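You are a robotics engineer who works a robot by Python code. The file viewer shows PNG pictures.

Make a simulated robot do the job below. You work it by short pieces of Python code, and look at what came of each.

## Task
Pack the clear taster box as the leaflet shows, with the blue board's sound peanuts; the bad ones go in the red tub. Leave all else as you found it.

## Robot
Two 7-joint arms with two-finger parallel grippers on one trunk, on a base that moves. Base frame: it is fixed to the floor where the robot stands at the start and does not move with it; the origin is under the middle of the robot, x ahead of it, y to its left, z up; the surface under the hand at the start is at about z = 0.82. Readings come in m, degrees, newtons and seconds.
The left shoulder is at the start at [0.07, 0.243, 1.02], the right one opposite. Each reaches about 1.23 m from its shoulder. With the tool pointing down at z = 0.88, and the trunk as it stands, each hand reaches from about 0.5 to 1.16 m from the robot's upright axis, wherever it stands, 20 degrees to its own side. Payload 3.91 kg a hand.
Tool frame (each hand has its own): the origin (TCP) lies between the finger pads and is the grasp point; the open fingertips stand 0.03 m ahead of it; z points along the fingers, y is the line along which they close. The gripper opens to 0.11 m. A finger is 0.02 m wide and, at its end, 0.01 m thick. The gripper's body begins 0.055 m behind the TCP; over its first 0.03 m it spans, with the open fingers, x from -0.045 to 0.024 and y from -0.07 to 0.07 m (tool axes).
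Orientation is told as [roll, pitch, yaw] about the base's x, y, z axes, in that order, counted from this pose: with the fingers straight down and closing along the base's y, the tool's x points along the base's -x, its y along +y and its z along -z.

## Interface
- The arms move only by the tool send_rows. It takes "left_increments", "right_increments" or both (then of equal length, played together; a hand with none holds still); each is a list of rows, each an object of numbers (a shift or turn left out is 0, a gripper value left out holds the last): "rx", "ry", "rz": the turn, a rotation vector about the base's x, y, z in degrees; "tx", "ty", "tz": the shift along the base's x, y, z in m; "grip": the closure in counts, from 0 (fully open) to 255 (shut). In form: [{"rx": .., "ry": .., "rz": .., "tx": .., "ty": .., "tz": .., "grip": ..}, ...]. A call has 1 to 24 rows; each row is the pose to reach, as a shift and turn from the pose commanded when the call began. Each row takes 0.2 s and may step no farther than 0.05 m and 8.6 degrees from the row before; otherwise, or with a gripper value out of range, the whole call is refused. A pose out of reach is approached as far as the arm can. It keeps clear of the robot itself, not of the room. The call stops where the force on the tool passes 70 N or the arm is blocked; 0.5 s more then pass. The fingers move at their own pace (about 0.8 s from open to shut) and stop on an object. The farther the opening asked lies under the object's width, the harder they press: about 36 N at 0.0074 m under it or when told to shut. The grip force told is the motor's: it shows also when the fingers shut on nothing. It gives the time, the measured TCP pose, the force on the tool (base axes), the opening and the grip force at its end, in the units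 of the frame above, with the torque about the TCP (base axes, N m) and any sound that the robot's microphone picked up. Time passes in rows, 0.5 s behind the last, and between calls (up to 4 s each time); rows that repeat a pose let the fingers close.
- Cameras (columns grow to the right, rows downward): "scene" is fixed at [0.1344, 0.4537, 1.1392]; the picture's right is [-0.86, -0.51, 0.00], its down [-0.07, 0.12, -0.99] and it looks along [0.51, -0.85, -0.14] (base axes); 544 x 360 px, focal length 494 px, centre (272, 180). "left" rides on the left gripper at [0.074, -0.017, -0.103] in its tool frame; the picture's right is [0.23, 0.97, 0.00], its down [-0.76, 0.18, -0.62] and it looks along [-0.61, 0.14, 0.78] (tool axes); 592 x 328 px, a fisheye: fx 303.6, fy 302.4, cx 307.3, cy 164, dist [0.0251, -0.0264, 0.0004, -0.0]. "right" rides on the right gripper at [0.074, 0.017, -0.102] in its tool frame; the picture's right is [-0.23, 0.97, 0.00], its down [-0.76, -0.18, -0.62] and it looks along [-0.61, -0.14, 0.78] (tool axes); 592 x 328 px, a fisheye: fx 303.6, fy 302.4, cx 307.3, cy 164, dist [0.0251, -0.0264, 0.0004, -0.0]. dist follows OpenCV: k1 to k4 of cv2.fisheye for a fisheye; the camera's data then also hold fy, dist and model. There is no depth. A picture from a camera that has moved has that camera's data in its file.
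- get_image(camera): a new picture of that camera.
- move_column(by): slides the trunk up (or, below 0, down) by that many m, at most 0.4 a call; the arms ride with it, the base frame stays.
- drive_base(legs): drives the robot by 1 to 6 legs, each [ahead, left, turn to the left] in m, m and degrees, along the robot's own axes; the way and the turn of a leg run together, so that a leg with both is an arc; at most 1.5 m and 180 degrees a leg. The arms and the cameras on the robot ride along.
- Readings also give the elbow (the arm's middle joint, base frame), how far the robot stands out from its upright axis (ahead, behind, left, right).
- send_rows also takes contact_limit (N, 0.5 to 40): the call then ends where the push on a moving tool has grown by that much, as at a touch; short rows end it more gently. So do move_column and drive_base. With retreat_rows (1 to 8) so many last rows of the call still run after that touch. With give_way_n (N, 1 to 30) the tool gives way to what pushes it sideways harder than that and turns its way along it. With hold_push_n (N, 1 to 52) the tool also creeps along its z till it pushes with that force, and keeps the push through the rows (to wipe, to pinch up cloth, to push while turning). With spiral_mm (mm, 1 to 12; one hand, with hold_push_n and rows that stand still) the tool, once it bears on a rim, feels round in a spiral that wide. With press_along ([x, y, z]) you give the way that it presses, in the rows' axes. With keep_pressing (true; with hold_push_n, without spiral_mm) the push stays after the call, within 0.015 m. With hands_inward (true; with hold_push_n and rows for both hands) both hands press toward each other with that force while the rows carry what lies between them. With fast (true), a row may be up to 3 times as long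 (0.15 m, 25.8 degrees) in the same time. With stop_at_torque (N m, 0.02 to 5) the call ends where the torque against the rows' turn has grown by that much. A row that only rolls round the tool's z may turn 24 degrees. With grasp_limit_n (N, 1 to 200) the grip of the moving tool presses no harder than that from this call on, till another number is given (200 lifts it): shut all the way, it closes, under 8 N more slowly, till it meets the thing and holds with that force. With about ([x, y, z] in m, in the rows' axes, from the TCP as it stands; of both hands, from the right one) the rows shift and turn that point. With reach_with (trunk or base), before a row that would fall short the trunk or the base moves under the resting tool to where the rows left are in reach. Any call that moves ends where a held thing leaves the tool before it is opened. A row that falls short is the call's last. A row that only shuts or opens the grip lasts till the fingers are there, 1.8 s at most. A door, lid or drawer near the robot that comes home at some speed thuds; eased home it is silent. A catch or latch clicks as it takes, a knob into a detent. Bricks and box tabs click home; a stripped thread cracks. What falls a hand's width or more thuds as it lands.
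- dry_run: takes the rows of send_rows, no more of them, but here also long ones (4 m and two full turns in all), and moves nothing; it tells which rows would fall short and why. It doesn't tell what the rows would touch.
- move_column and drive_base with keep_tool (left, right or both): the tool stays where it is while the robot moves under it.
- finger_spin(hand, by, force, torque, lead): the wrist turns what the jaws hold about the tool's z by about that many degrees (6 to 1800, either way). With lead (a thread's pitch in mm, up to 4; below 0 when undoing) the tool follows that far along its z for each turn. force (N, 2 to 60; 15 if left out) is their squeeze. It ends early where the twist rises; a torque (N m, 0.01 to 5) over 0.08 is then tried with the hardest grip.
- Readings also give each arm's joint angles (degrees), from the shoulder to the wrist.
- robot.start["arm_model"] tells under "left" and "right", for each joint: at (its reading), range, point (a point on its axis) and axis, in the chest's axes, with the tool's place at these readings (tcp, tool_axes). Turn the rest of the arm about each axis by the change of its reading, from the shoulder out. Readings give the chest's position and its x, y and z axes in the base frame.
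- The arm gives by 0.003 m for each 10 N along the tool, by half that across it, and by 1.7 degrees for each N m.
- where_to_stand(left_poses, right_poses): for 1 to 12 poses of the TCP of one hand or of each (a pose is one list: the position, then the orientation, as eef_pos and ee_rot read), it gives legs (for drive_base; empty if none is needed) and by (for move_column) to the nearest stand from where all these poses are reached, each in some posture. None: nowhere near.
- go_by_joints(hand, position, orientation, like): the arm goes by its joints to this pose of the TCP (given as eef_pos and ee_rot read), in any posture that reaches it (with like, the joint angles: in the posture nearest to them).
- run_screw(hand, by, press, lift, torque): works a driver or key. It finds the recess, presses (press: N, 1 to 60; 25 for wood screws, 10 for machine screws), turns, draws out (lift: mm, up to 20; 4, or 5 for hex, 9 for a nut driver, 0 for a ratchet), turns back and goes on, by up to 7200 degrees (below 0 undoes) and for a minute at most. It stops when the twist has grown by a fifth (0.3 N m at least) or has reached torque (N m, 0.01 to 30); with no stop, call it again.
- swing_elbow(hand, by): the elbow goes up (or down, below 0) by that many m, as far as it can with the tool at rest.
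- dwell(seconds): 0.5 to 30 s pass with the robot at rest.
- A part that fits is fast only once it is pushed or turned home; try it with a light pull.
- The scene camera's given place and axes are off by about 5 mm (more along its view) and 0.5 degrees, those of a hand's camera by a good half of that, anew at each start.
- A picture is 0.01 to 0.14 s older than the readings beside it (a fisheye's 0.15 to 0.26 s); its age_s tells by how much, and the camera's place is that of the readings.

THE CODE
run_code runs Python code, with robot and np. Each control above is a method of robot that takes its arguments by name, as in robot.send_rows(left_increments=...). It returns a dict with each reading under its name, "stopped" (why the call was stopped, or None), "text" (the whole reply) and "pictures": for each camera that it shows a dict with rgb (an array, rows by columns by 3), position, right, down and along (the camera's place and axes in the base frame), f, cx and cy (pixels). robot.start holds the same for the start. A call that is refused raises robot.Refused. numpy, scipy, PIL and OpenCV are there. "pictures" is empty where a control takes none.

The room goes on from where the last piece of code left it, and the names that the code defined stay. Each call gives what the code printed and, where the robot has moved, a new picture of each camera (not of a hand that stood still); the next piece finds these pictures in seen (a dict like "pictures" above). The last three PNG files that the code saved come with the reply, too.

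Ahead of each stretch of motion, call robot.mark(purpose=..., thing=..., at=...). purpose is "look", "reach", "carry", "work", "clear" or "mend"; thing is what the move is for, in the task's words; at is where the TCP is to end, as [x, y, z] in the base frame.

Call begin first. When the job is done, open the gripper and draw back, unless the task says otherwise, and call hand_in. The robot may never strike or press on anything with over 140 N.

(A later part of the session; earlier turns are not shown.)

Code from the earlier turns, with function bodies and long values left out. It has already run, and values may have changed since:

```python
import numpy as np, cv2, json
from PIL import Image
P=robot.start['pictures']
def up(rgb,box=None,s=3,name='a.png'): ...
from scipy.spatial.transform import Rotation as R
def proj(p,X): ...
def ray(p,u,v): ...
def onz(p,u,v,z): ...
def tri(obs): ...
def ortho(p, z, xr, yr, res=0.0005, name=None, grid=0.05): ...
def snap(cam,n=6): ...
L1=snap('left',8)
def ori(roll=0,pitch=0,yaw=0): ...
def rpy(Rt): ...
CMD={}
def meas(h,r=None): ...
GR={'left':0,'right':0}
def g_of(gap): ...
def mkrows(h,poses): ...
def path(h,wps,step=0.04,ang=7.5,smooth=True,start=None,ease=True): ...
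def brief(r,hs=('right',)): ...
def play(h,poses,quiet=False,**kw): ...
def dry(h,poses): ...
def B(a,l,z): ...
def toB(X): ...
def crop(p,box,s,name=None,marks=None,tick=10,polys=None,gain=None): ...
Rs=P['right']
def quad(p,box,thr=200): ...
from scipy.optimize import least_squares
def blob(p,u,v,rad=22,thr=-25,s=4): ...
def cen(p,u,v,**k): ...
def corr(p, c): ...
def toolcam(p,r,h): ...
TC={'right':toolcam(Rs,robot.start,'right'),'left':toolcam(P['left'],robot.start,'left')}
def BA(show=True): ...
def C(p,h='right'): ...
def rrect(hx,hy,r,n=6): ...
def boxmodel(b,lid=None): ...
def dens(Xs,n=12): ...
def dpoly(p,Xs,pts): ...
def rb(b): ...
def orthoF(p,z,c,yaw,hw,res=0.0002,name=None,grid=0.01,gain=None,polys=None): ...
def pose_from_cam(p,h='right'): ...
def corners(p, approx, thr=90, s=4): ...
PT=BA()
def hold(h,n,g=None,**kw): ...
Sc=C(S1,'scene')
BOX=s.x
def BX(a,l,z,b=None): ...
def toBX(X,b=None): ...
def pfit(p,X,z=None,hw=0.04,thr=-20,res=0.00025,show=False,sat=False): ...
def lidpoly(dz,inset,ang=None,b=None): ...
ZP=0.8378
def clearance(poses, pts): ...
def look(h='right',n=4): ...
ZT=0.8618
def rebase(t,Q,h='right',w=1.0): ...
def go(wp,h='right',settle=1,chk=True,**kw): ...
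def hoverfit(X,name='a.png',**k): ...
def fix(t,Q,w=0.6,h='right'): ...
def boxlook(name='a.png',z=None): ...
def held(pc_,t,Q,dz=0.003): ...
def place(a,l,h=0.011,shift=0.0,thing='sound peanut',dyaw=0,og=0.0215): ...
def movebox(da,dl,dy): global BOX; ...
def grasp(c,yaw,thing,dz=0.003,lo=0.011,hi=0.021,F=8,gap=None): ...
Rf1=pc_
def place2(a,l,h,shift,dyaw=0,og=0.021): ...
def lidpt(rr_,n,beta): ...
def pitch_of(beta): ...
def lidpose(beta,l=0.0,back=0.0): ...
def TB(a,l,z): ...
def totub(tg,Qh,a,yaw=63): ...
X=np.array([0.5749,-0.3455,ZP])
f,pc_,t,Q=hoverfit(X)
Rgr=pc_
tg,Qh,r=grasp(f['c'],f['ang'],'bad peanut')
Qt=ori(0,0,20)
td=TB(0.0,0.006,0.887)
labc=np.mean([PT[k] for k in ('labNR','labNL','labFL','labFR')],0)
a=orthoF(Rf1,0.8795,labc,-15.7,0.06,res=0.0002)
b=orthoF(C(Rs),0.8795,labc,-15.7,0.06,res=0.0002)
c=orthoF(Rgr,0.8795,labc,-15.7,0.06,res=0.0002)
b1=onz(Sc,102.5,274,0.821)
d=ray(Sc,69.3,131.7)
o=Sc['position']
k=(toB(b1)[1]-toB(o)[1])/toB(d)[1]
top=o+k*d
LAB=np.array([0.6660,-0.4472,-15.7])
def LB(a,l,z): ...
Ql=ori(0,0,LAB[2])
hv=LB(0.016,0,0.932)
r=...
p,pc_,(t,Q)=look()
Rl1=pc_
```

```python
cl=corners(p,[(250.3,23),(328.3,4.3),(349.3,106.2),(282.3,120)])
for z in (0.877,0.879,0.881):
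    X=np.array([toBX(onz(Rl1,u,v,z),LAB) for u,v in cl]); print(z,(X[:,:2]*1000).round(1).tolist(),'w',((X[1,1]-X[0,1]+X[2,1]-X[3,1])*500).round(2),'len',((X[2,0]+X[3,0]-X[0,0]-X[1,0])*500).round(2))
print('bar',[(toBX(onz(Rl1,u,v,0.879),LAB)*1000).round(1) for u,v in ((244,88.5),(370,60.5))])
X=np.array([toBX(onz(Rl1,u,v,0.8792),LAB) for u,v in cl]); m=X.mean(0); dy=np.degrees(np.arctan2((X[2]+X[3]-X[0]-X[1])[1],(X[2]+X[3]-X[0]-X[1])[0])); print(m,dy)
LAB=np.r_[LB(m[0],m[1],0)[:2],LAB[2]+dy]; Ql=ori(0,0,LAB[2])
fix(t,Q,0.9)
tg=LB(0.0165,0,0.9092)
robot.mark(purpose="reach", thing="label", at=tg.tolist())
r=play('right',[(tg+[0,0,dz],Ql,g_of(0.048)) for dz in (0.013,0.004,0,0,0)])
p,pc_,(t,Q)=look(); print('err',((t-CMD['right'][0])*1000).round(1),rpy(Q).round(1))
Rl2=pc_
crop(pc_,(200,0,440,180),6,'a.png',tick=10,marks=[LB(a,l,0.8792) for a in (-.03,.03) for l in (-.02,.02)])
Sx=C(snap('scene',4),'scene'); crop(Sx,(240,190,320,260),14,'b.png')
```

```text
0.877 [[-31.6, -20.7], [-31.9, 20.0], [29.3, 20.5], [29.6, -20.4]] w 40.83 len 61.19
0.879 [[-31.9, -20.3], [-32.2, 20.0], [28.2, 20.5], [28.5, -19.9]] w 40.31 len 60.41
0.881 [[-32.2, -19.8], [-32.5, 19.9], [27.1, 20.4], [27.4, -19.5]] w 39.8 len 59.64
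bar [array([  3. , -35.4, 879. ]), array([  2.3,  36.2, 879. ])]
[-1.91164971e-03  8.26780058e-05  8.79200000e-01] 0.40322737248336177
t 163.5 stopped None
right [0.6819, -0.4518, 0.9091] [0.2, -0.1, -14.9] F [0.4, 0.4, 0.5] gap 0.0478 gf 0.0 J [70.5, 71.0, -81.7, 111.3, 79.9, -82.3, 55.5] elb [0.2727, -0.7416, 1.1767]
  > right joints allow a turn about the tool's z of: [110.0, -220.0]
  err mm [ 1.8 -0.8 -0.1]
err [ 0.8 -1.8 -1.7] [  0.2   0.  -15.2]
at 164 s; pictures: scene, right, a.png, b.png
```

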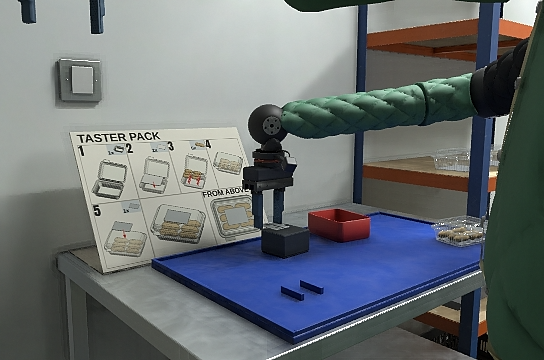

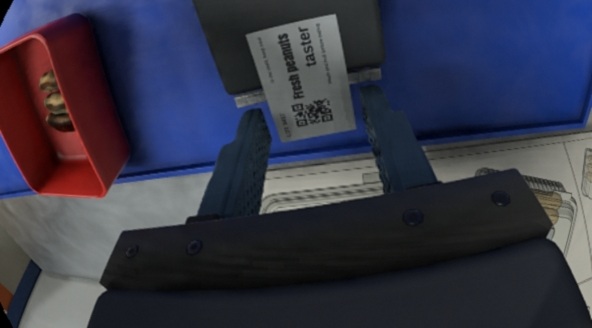

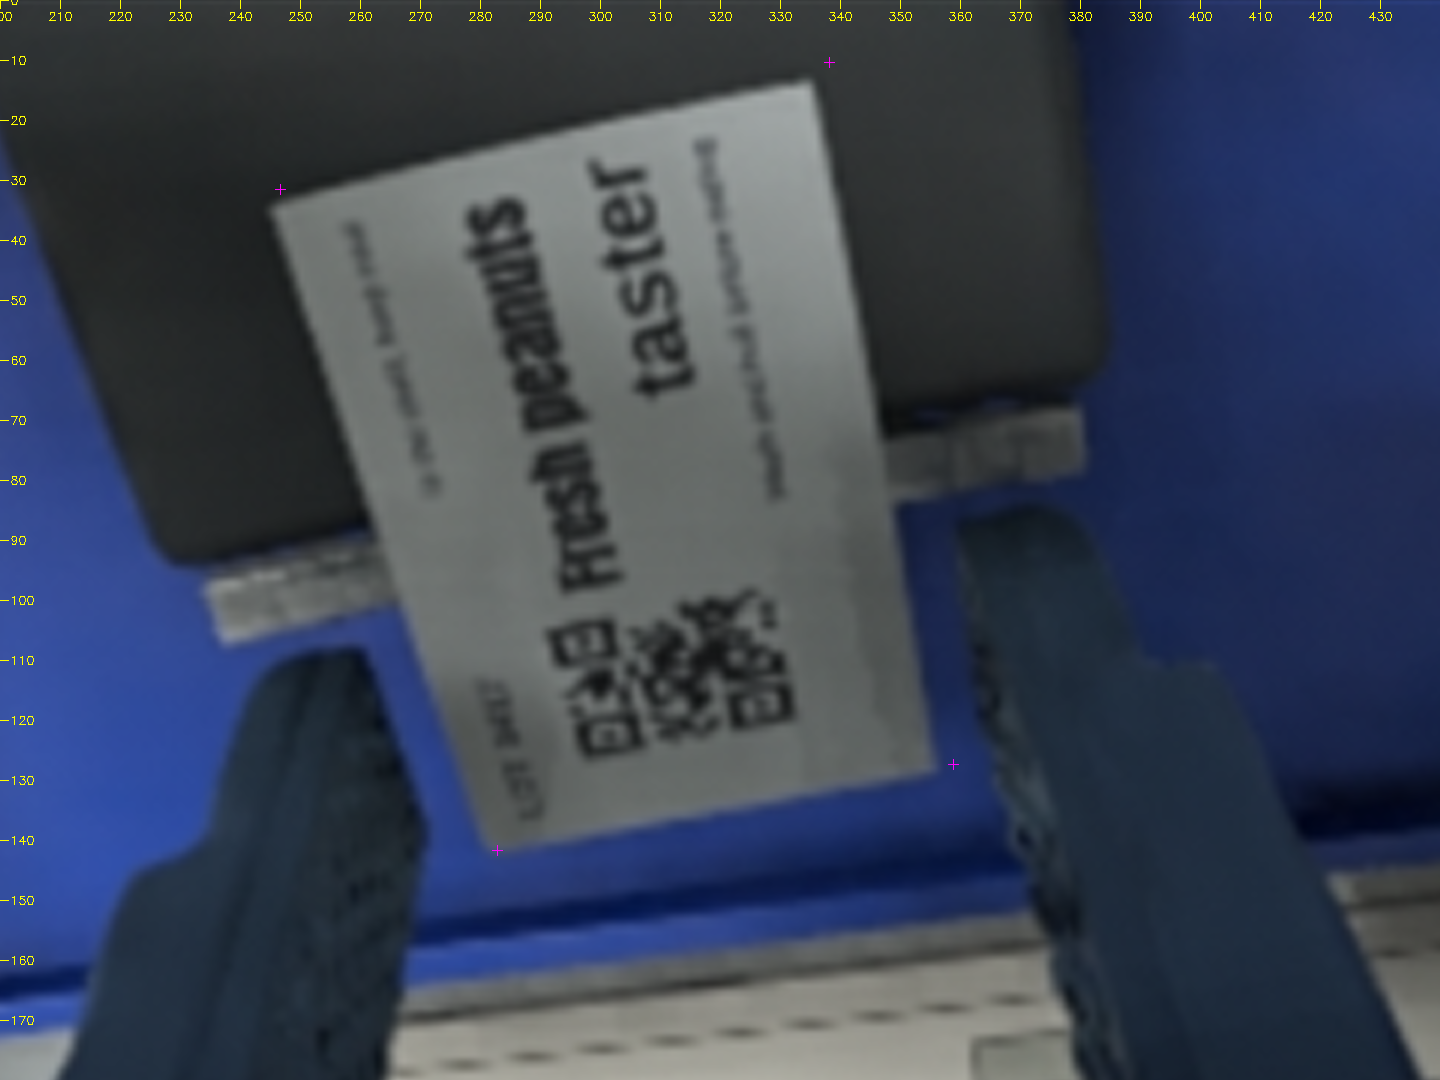

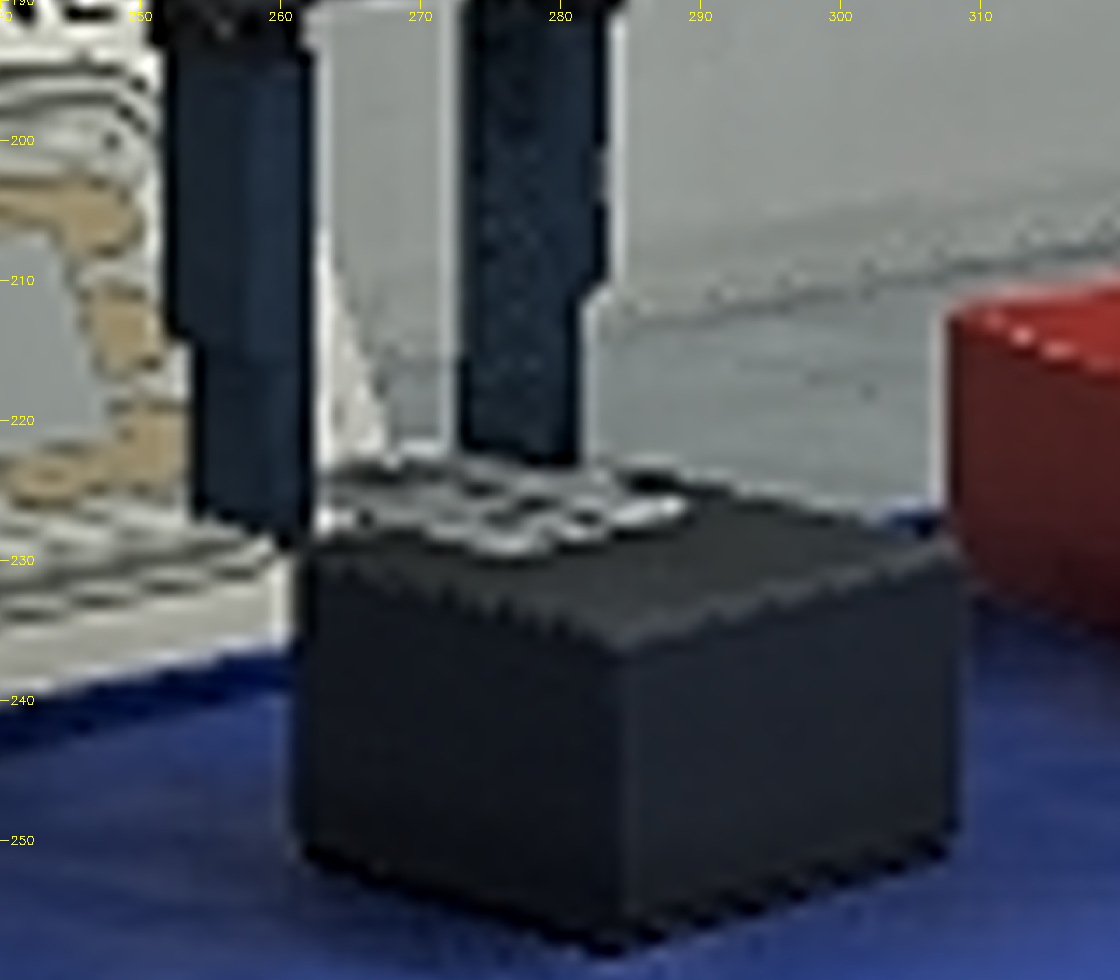

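```python
tc=C(TC['right'])
def labtool(p,approx):
    cl=corners(p,approx); W=np.array([[.03,-.02,0],[.03,.02,0],[-.03,.02,0],[-.03,-.02,0]])
    def res(x): return (proj(tc,R.from_rotvec(x[3:]).apply(W)+x[:3])-np.array(cl)).ravel()
    s=least_squares(res,[0.016,0,0.027,0,0,0],x_scale=[.001]*3+[.02]*3)
    s2=least_squares(lambda y:res(np.r_[y[:3],0,0,y[3]]),[0.016,0,0.027,0],x_scale=[.001]*3+[.02])
    print('free',(s.x[:3]*1000).round(1),np.degrees(s.x[3:]).round(1),np.abs(s.fun).max().round(2),' level',(s2.x[:3]*1000).round(1),np.degrees(s2.x[3]).round(1),np.abs(s2.fun).max().round(2))
    return s.x,s2.x,cl
x,x2,cl=labtool(p,[(245,34.5),(335.3,13),(355.8,128.3),(280.5,142.5)])
```

```text
free [16.6  0.  29.3] [-0.2  0.1  0.1] 0.1  level [16.6  0.  29.3] 0.2 0.11
at 164 s; pictures: none, as the robot has not moved
```

```python
r=hold('right',0,g=[g_of(0.030)]*3,grasp_limit_n=6)
p,pc_,(t,Q)=look()
crop(pc_,(200,0,440,180),6,'a.png',tick=10)
```

```text
t 165.1 stopped None
right [0.6817, -0.4518, 0.9094] [0.3, 0.2, -15.0] F [-1.6, 0.5, 0.2] gap 0.0398 gf 6.6 J [70.4, 71.0, -81.6, 111.2, 80.2, -82.4, 55.4] elb [0.2727, -0.7416, 1.1767]
  > right joints allow a turn about the tool's z of: [110.0, -220.0]
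  err mm [ 1.6 -0.8  0.2]
at 165 s; pictures: scene, right, a.png
```

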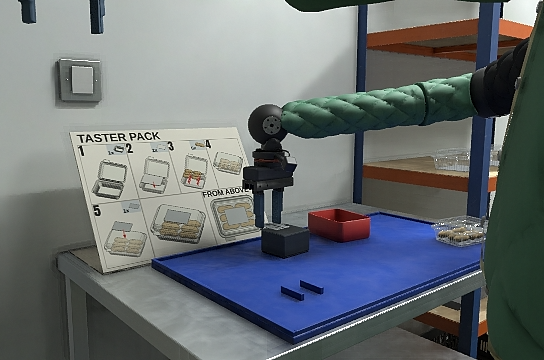

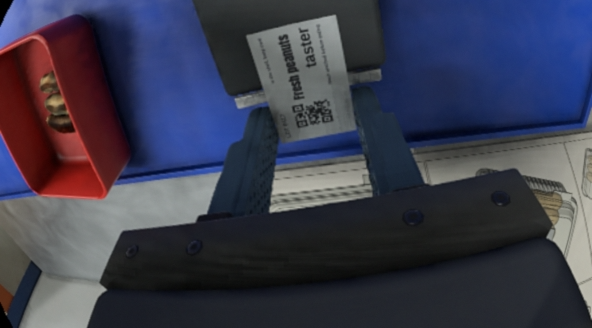

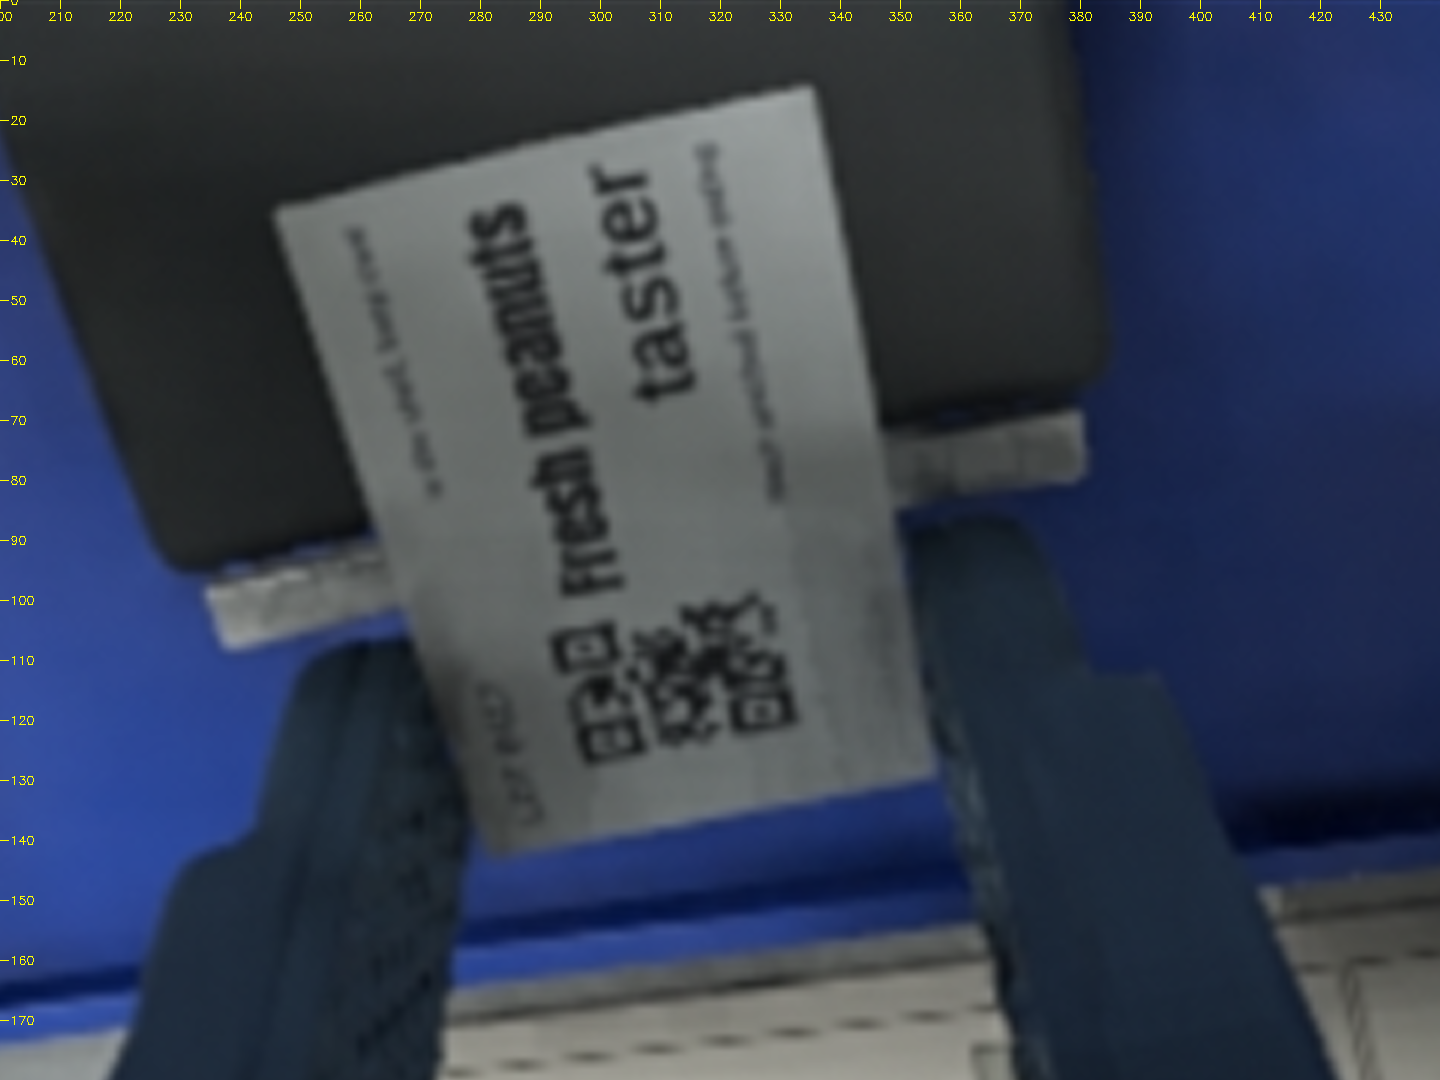

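```python
robot.mark(purpose="work", thing="label", at=LB(0.03,0,0.914).tolist())
r=play('right',[(LB(0.0165+da,0,0.9092+dz),Ql,None) for da,dz in ((0.002,0.0003),(0.005,0.001),(0.009,0.002),(0.014,0.004))],contact_limit=6)
p,pc_,(t,Q)=look()
crop(pc_,(200,0,440,180),6,'a.png',tick=10)
try: x,x2,cl=labtool(p,cl)
except Exception as e: print(e)
```

```text
t 166.9 stopped stopped in row 4 (right hand): the held thing left the tool; the commanded pose is now the measured one
right [0.6955, -0.4553, 0.915] [0.1, 0.2, -15.1] F [-0.9, -0.3, 0.3] gap 0.0292 gf 0.8 J [70.8, 70.0, -81.2, 109.4, 80.4, -83.2, 54.6] elb [0.2778, -0.738, 1.1749]
  > right joints allow a turn about the tool's z of: [120.0, -220.0]
  > stopped in row 4 (right hand): the held thing left the tool; the commanded pose is now the measured one
free [13.6 -0.3 36.6] [2.8 3.4 1.7] 2.33  level [13.  -0.6 38.7] 1.2 2.59
at 167 s; pictures: scene, right, a.png
```

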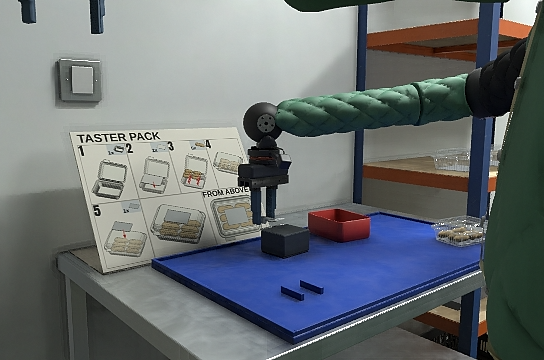

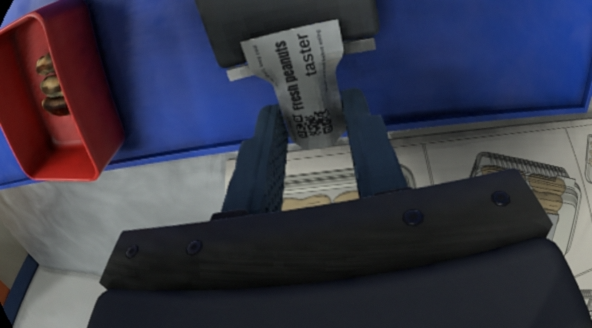

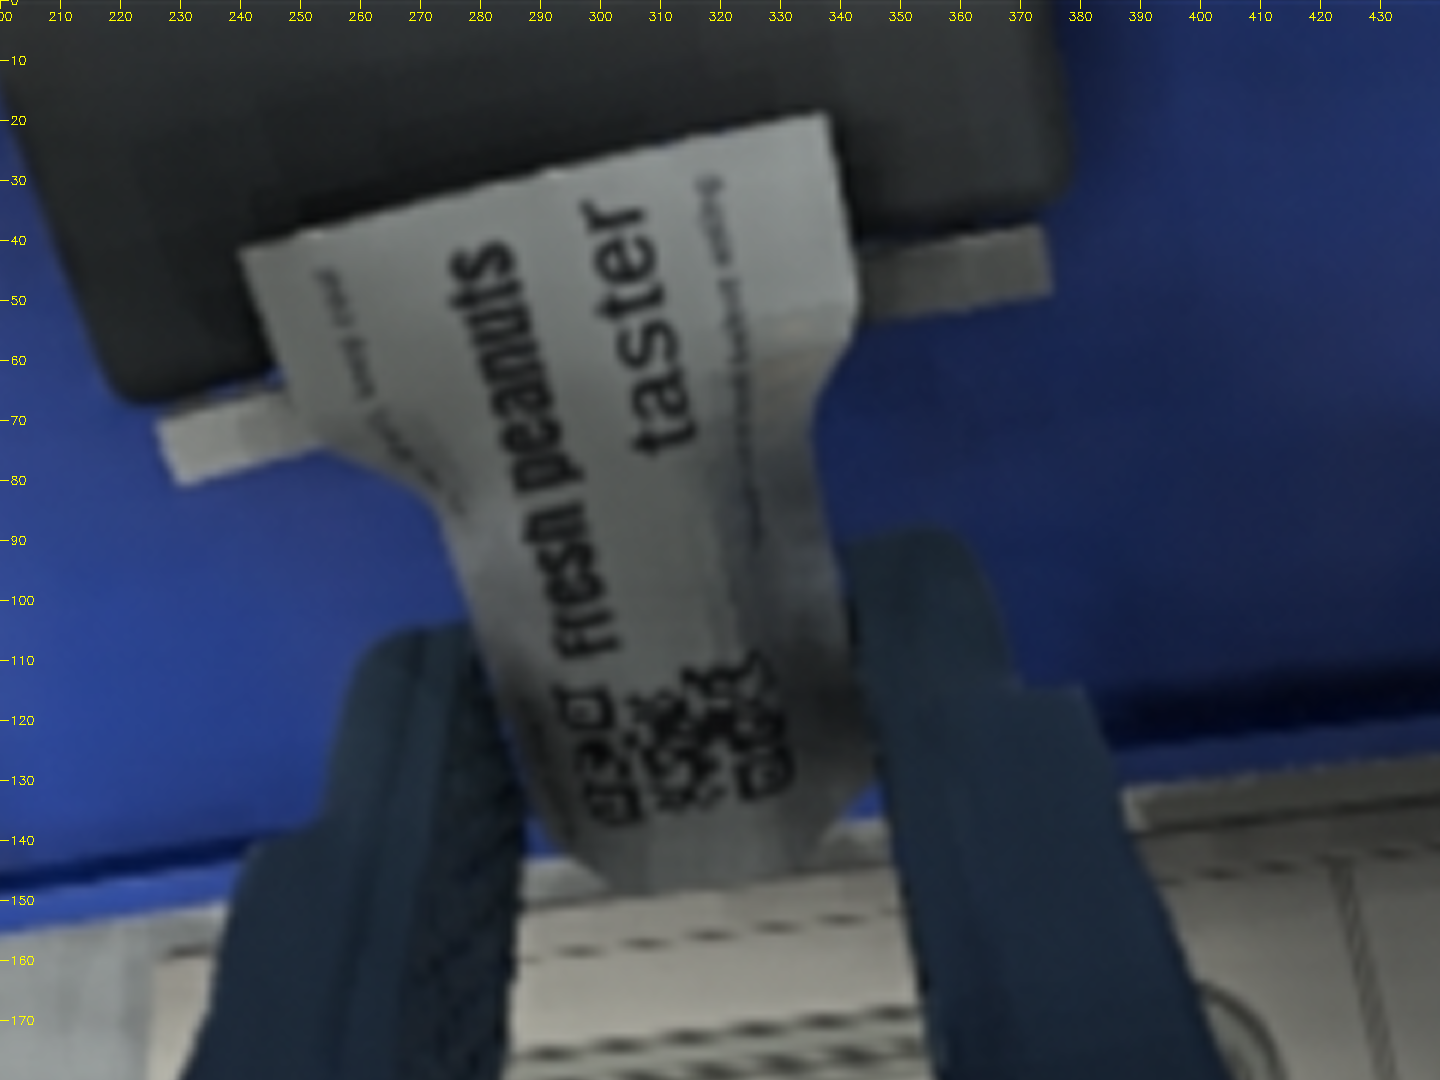

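```python
Sx=C(snap('scene',8),'scene'); crop(Sx,(235,195,315,255),18,'b.png',tick=5)
Rl3=pc_
print(r['text']); print(t,toBX(t,LAB))
crop(pc_,(230,10,380,160),9,'a.png',tick=10,gain=0.7)
```

```text
clock: 166.9
left_eef_pos: [0.8134, -0.0637, 1.2876]
left_ee_rot: [0.1, 0.0, 0.0]
left_ft_force: [-0.1, -0.1, 0.5]
left_moment: [0.03, 0.03, -0.01]
left_finger_gap: 0.1099
left_finger_force: 0.0
left_joint angles: [91.1, 14.7, -64.3, 83.6, 87.6, -115.6, 68.5]
left_elbow: [0.6002, 0.3462, 1.2693]
right_eef_pos: [0.6955, -0.4553, 0.915]
right_ee_rot: [0.1, 0.2, -15.1]
right_ft_force: [-0.9, -0.3, 0.3]
right_moment: [0.0, 0.02, -0.01]
right_finger_gap: 0.0292
right_finger_force: 0.8
right_joint angles: [70.8, 70.0, -81.2, 109.4, 80.4, -83.2, 54.6]
right_elbow: [0.2778, -0.738, 1.1749]
right joints allow a turn about the tool's z of: [120.0, -220.0]
trunk travel left (down, up): [-0.688, 0.252]
robot x, y, heading: [0.0022, -0.0053, -0.2]
stands out: [0.874, 0.27, 0.436, 0.829]
chest position: [0.0124, -0.0045, 1.2419]
chest axes: [[1.0, 0.0001, -0.0099], [0.0, 1.0, 0.0038], [0.0099, -0.0038, 0.9999]]
stopped in row 4 (right hand): the held thing left the tool; the commanded pose is now the measured one
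[ 0.69399213 -0.45508724  0.91452262] [ 3.09922512e-02 -3.19095636e-04  9.14522622e-01]
at 167 s; pictures: b.png, a.png
```

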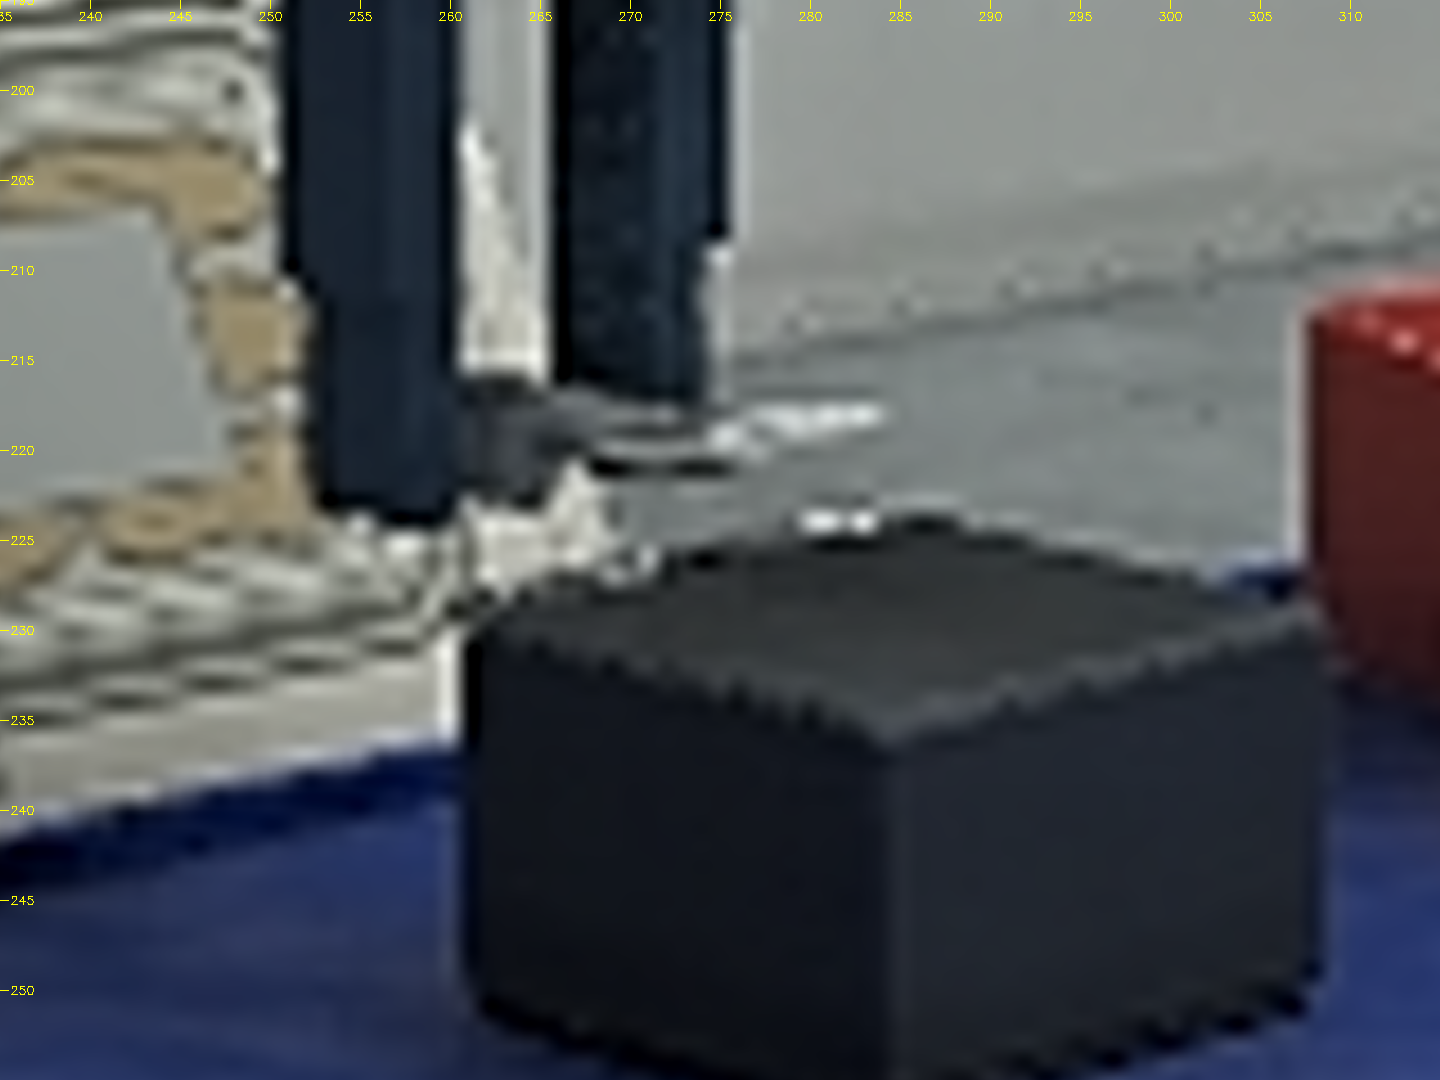

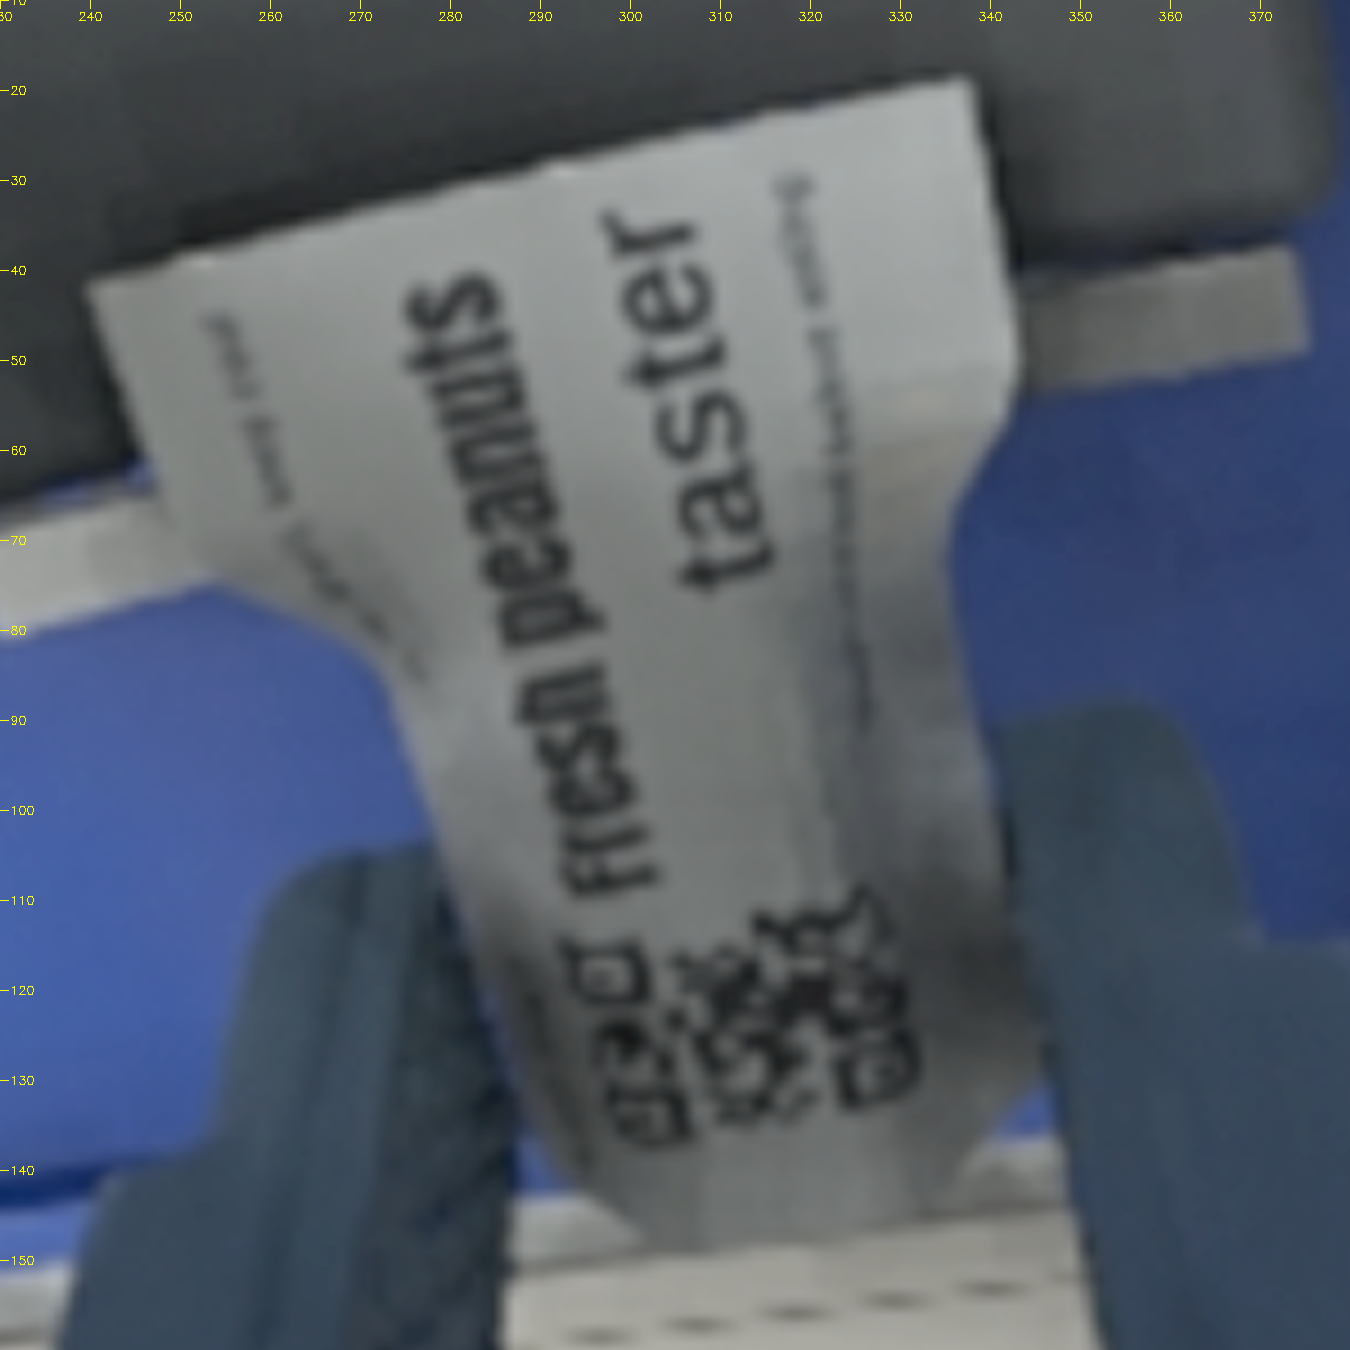

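```python
def edgefit(u1,u2):
    def res(y):
        c=y[:3]; d=np.array([np.sin(y[3]),np.cos(y[3]),0])*0.02
        return np.r_[proj(tc,c-d)-u1,proj(tc,c+d)-u2]
    s=least_squares(res,[0.045,0,0.02,0],x_scale=[.001]*3+[.02]); print('near edge in tool',(s.x[:3]*1000).round(1),np.degrees(s.x[3]).round(1)); return s.x
e=edgefit((239.5,41.3),(337.9,18.3))
CMD['right']=(t,Q); GR['right']=g_of(0.030)
robot.mark(purpose="carry", thing="label", at=BX(0,0.016,0.912).tolist())
def playk(h,poses,**kw): return play(h,[(p,Q,None) for p,Q,*_ in poses],**kw)
r=playk('right',[(t+[dx,0,dz],Q) for dx,dz in ((0,0.004),(-0.002,0.013),(-0.007,0.026),(-0.012,0.034))])
p,pc_,(t,Q)=look()
crop(pc_,(230,10,380,160),6,'a.png',tick=10,gain=0.7)
```

```text
near edge in tool [46.7  0.2 17.3] -0.1
t 168.0 stopped None
right [0.6842, -0.4569, 0.9496] [0.1, 0.0, -15.1] F [-0.2, 0.3, -0.4] gap 0.0292 gf 0.1 J [72.2, 71.6, -79.5, 111.9, 82.0, -85.8, 55.2] elb [0.2685, -0.743, 1.1867]
  > right joints allow a turn about the tool's z of: [110.0, -220.0]
  err mm [ 2.2 -1.8  1.1]
at 168 s; pictures: scene, right, a.png
```

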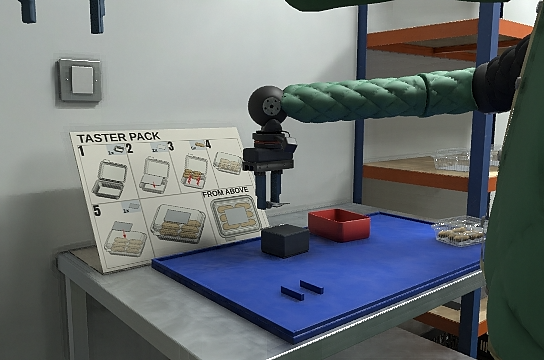

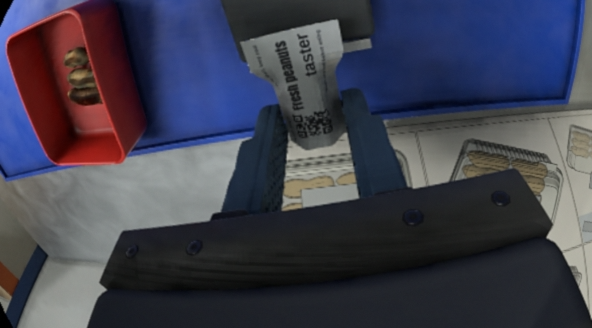

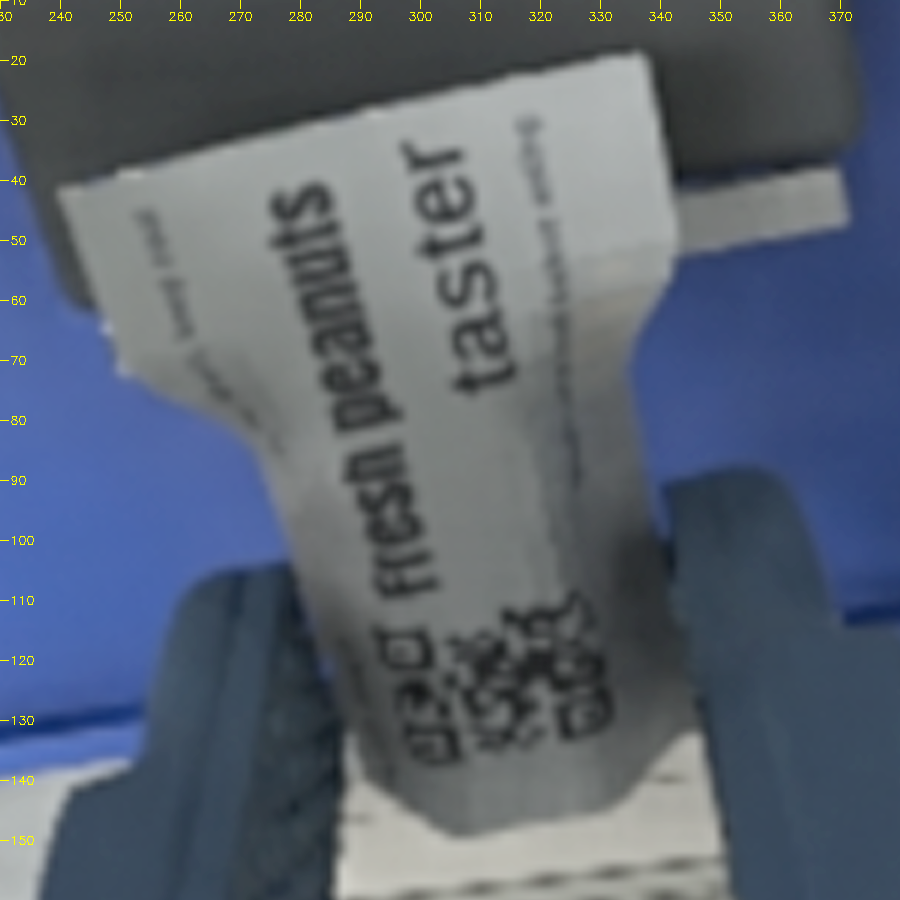

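```python
Qb=ori(0,0,BOX[2]+90); hv=BX(0,0.0167,0.925)
robot.mark(purpose="carry", thing="label", at=BX(0,0.0167,0.912).tolist())
pp=path('right',[(np.array([0.62,-0.51,0.955]),ori(0,0,0)),(BX(0.02,0.04,0.948),ori(0,0,57)),(hv+[0,0,0.012],Qb),(hv,Qb)],step=0.03,ang=6)
pp+= [pp[-1]]; print(len(pp)); d=dry('right',pp); assert 'every row' in d['text']
r=playk('right',pp)
p,pc_,(t,Q)=look(); print('err',((t-CMD['right'][0])*1000).round(1),rpy(Q).round(1),toBX(t))
Rl4=pc_
a=orthoF(pc_,0.8605,BOX[:2],BOX[2],0.075,res=0.00018,polys=[boxmodel(BOX)[0]]); b=orthoF(pc_,0.876,BOX[:2],BOX[2],0.075,res=0.00018)
Image.fromarray(np.hstack([a,b])).save('a.png')
```

```text
18
every row is in reach
t 172.1 stopped None
right [0.3332, -0.7192, 0.9256] [-0.3, -0.2, 61.7] F [-0.5, -1.1, 0.2] gap 0.0292 gf 0.5 J [65.4, 117.7, -90.2, 124.7, 86.3, -64.6, -53.8] elb [-0.1298, -0.737, 1.3307]
  > right joints allow a turn about the tool's z of: [220.0, -110.0]
  err mm [ 0.6 -1.2  0.6]
err [ 0.6 -2.3  0.4] [-0.4 -0.3 61.4] [0.00167703 0.01494005 0.9254137 ]
at 172 s; pictures: scene, right, a.png
```

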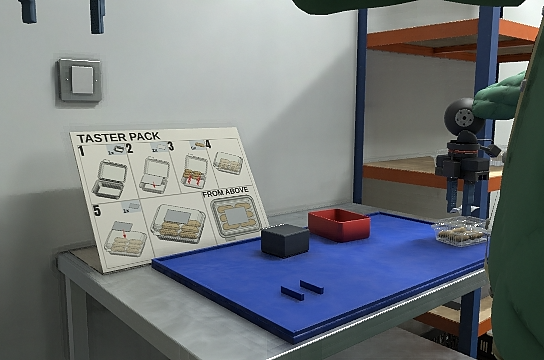

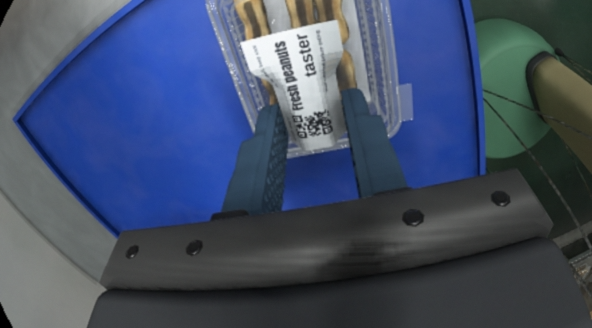

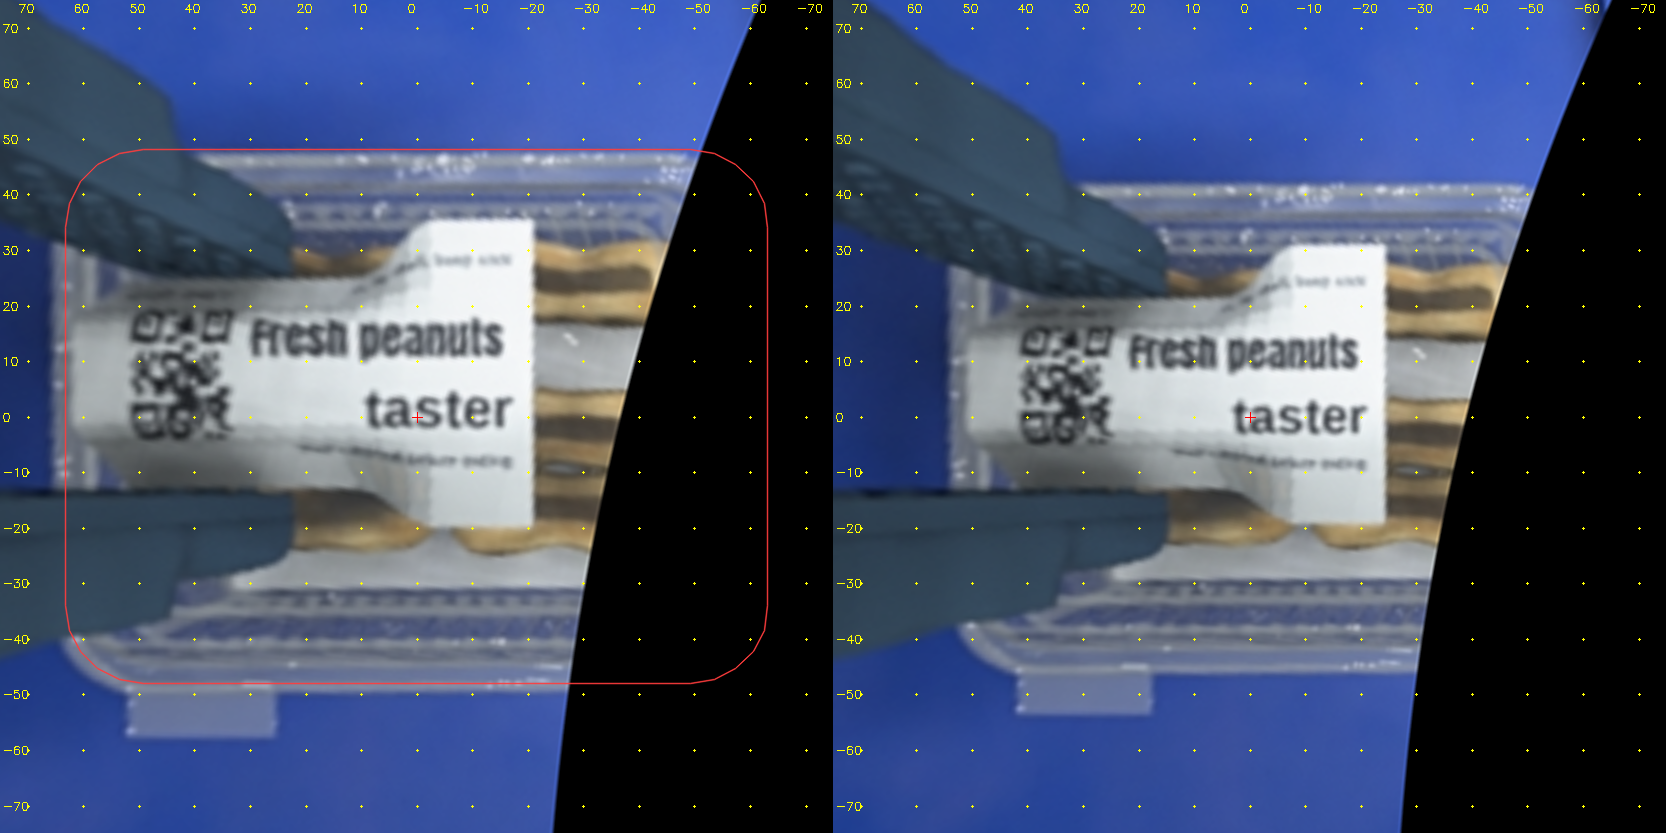

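```python
CMD['right']=(t,Q)
tg=BX(-0.001,0.018,0.9112)
r=playk('right',[(tg+[0,0,dz],Qb) for dz in (0.008,0.003,0.0005,0,0)])
p,pc_,(t,Q)=look(); print('err',((t-CMD['right'][0])*1000).round(1),rpy(Q).round(1),toBX(t))
a=orthoF(pc_,0.8605,BOX[:2],BOX[2],0.075,res=0.00018,polys=[boxmodel(BOX)[0]])
r=play('right',[(tg,Qb,g_of(g)) for g in (0.0335,0.037,0.037)])
p,pc_,(t,Q)=look()
b=orthoF(pc_,0.8785,BOX[:2],BOX[2],0.075,res=0.00018)
Image.fromarray(np.hstack([a,b])).save('a.png')
Sx=C(snap('scene',8),'scene'); crop(Sx,(425,198,500,252),16,'b.png')
```

```text
t 173.2 stopped None
right [0.3327, -0.7155, 0.9106] [0.3, -0.1, 61.8] F [0.3, -0.7, 2.4] gap 0.0296 gf 0.0 J [66.4, 116.6, -92.9, 124.4, 84.8, -64.1, -52.9] elb [-0.1219, -0.7431, 1.3296]
  > right joints allow a turn about the tool's z of: [220.0, -120.0]
  err mm [ 0.3  0.9 -0.6]
err [ 1.3 -0.2 -1.5] [ 0.3 -0.1 61.5] [2.07686412e-04 1.84270697e-02 9.09717673e-01]
t 174.2 stopped None
right [0.3322, -0.7155, 0.9109] [0.4, -0.1, 61.8] F [0.1, -0.9, -0.3] gap 0.0367 gf 0.4 J [66.3, 116.6, -92.9, 124.4, 84.9, -64.2, -53.0] elb [-0.1219, -0.7431, 1.3296]
  > right joints allow a turn about the tool's z of: [220.0, -120.0]
  err mm [-0.2  0.9 -0.3]
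at 174 s; pictures: scene, right, a.png, b.png
```

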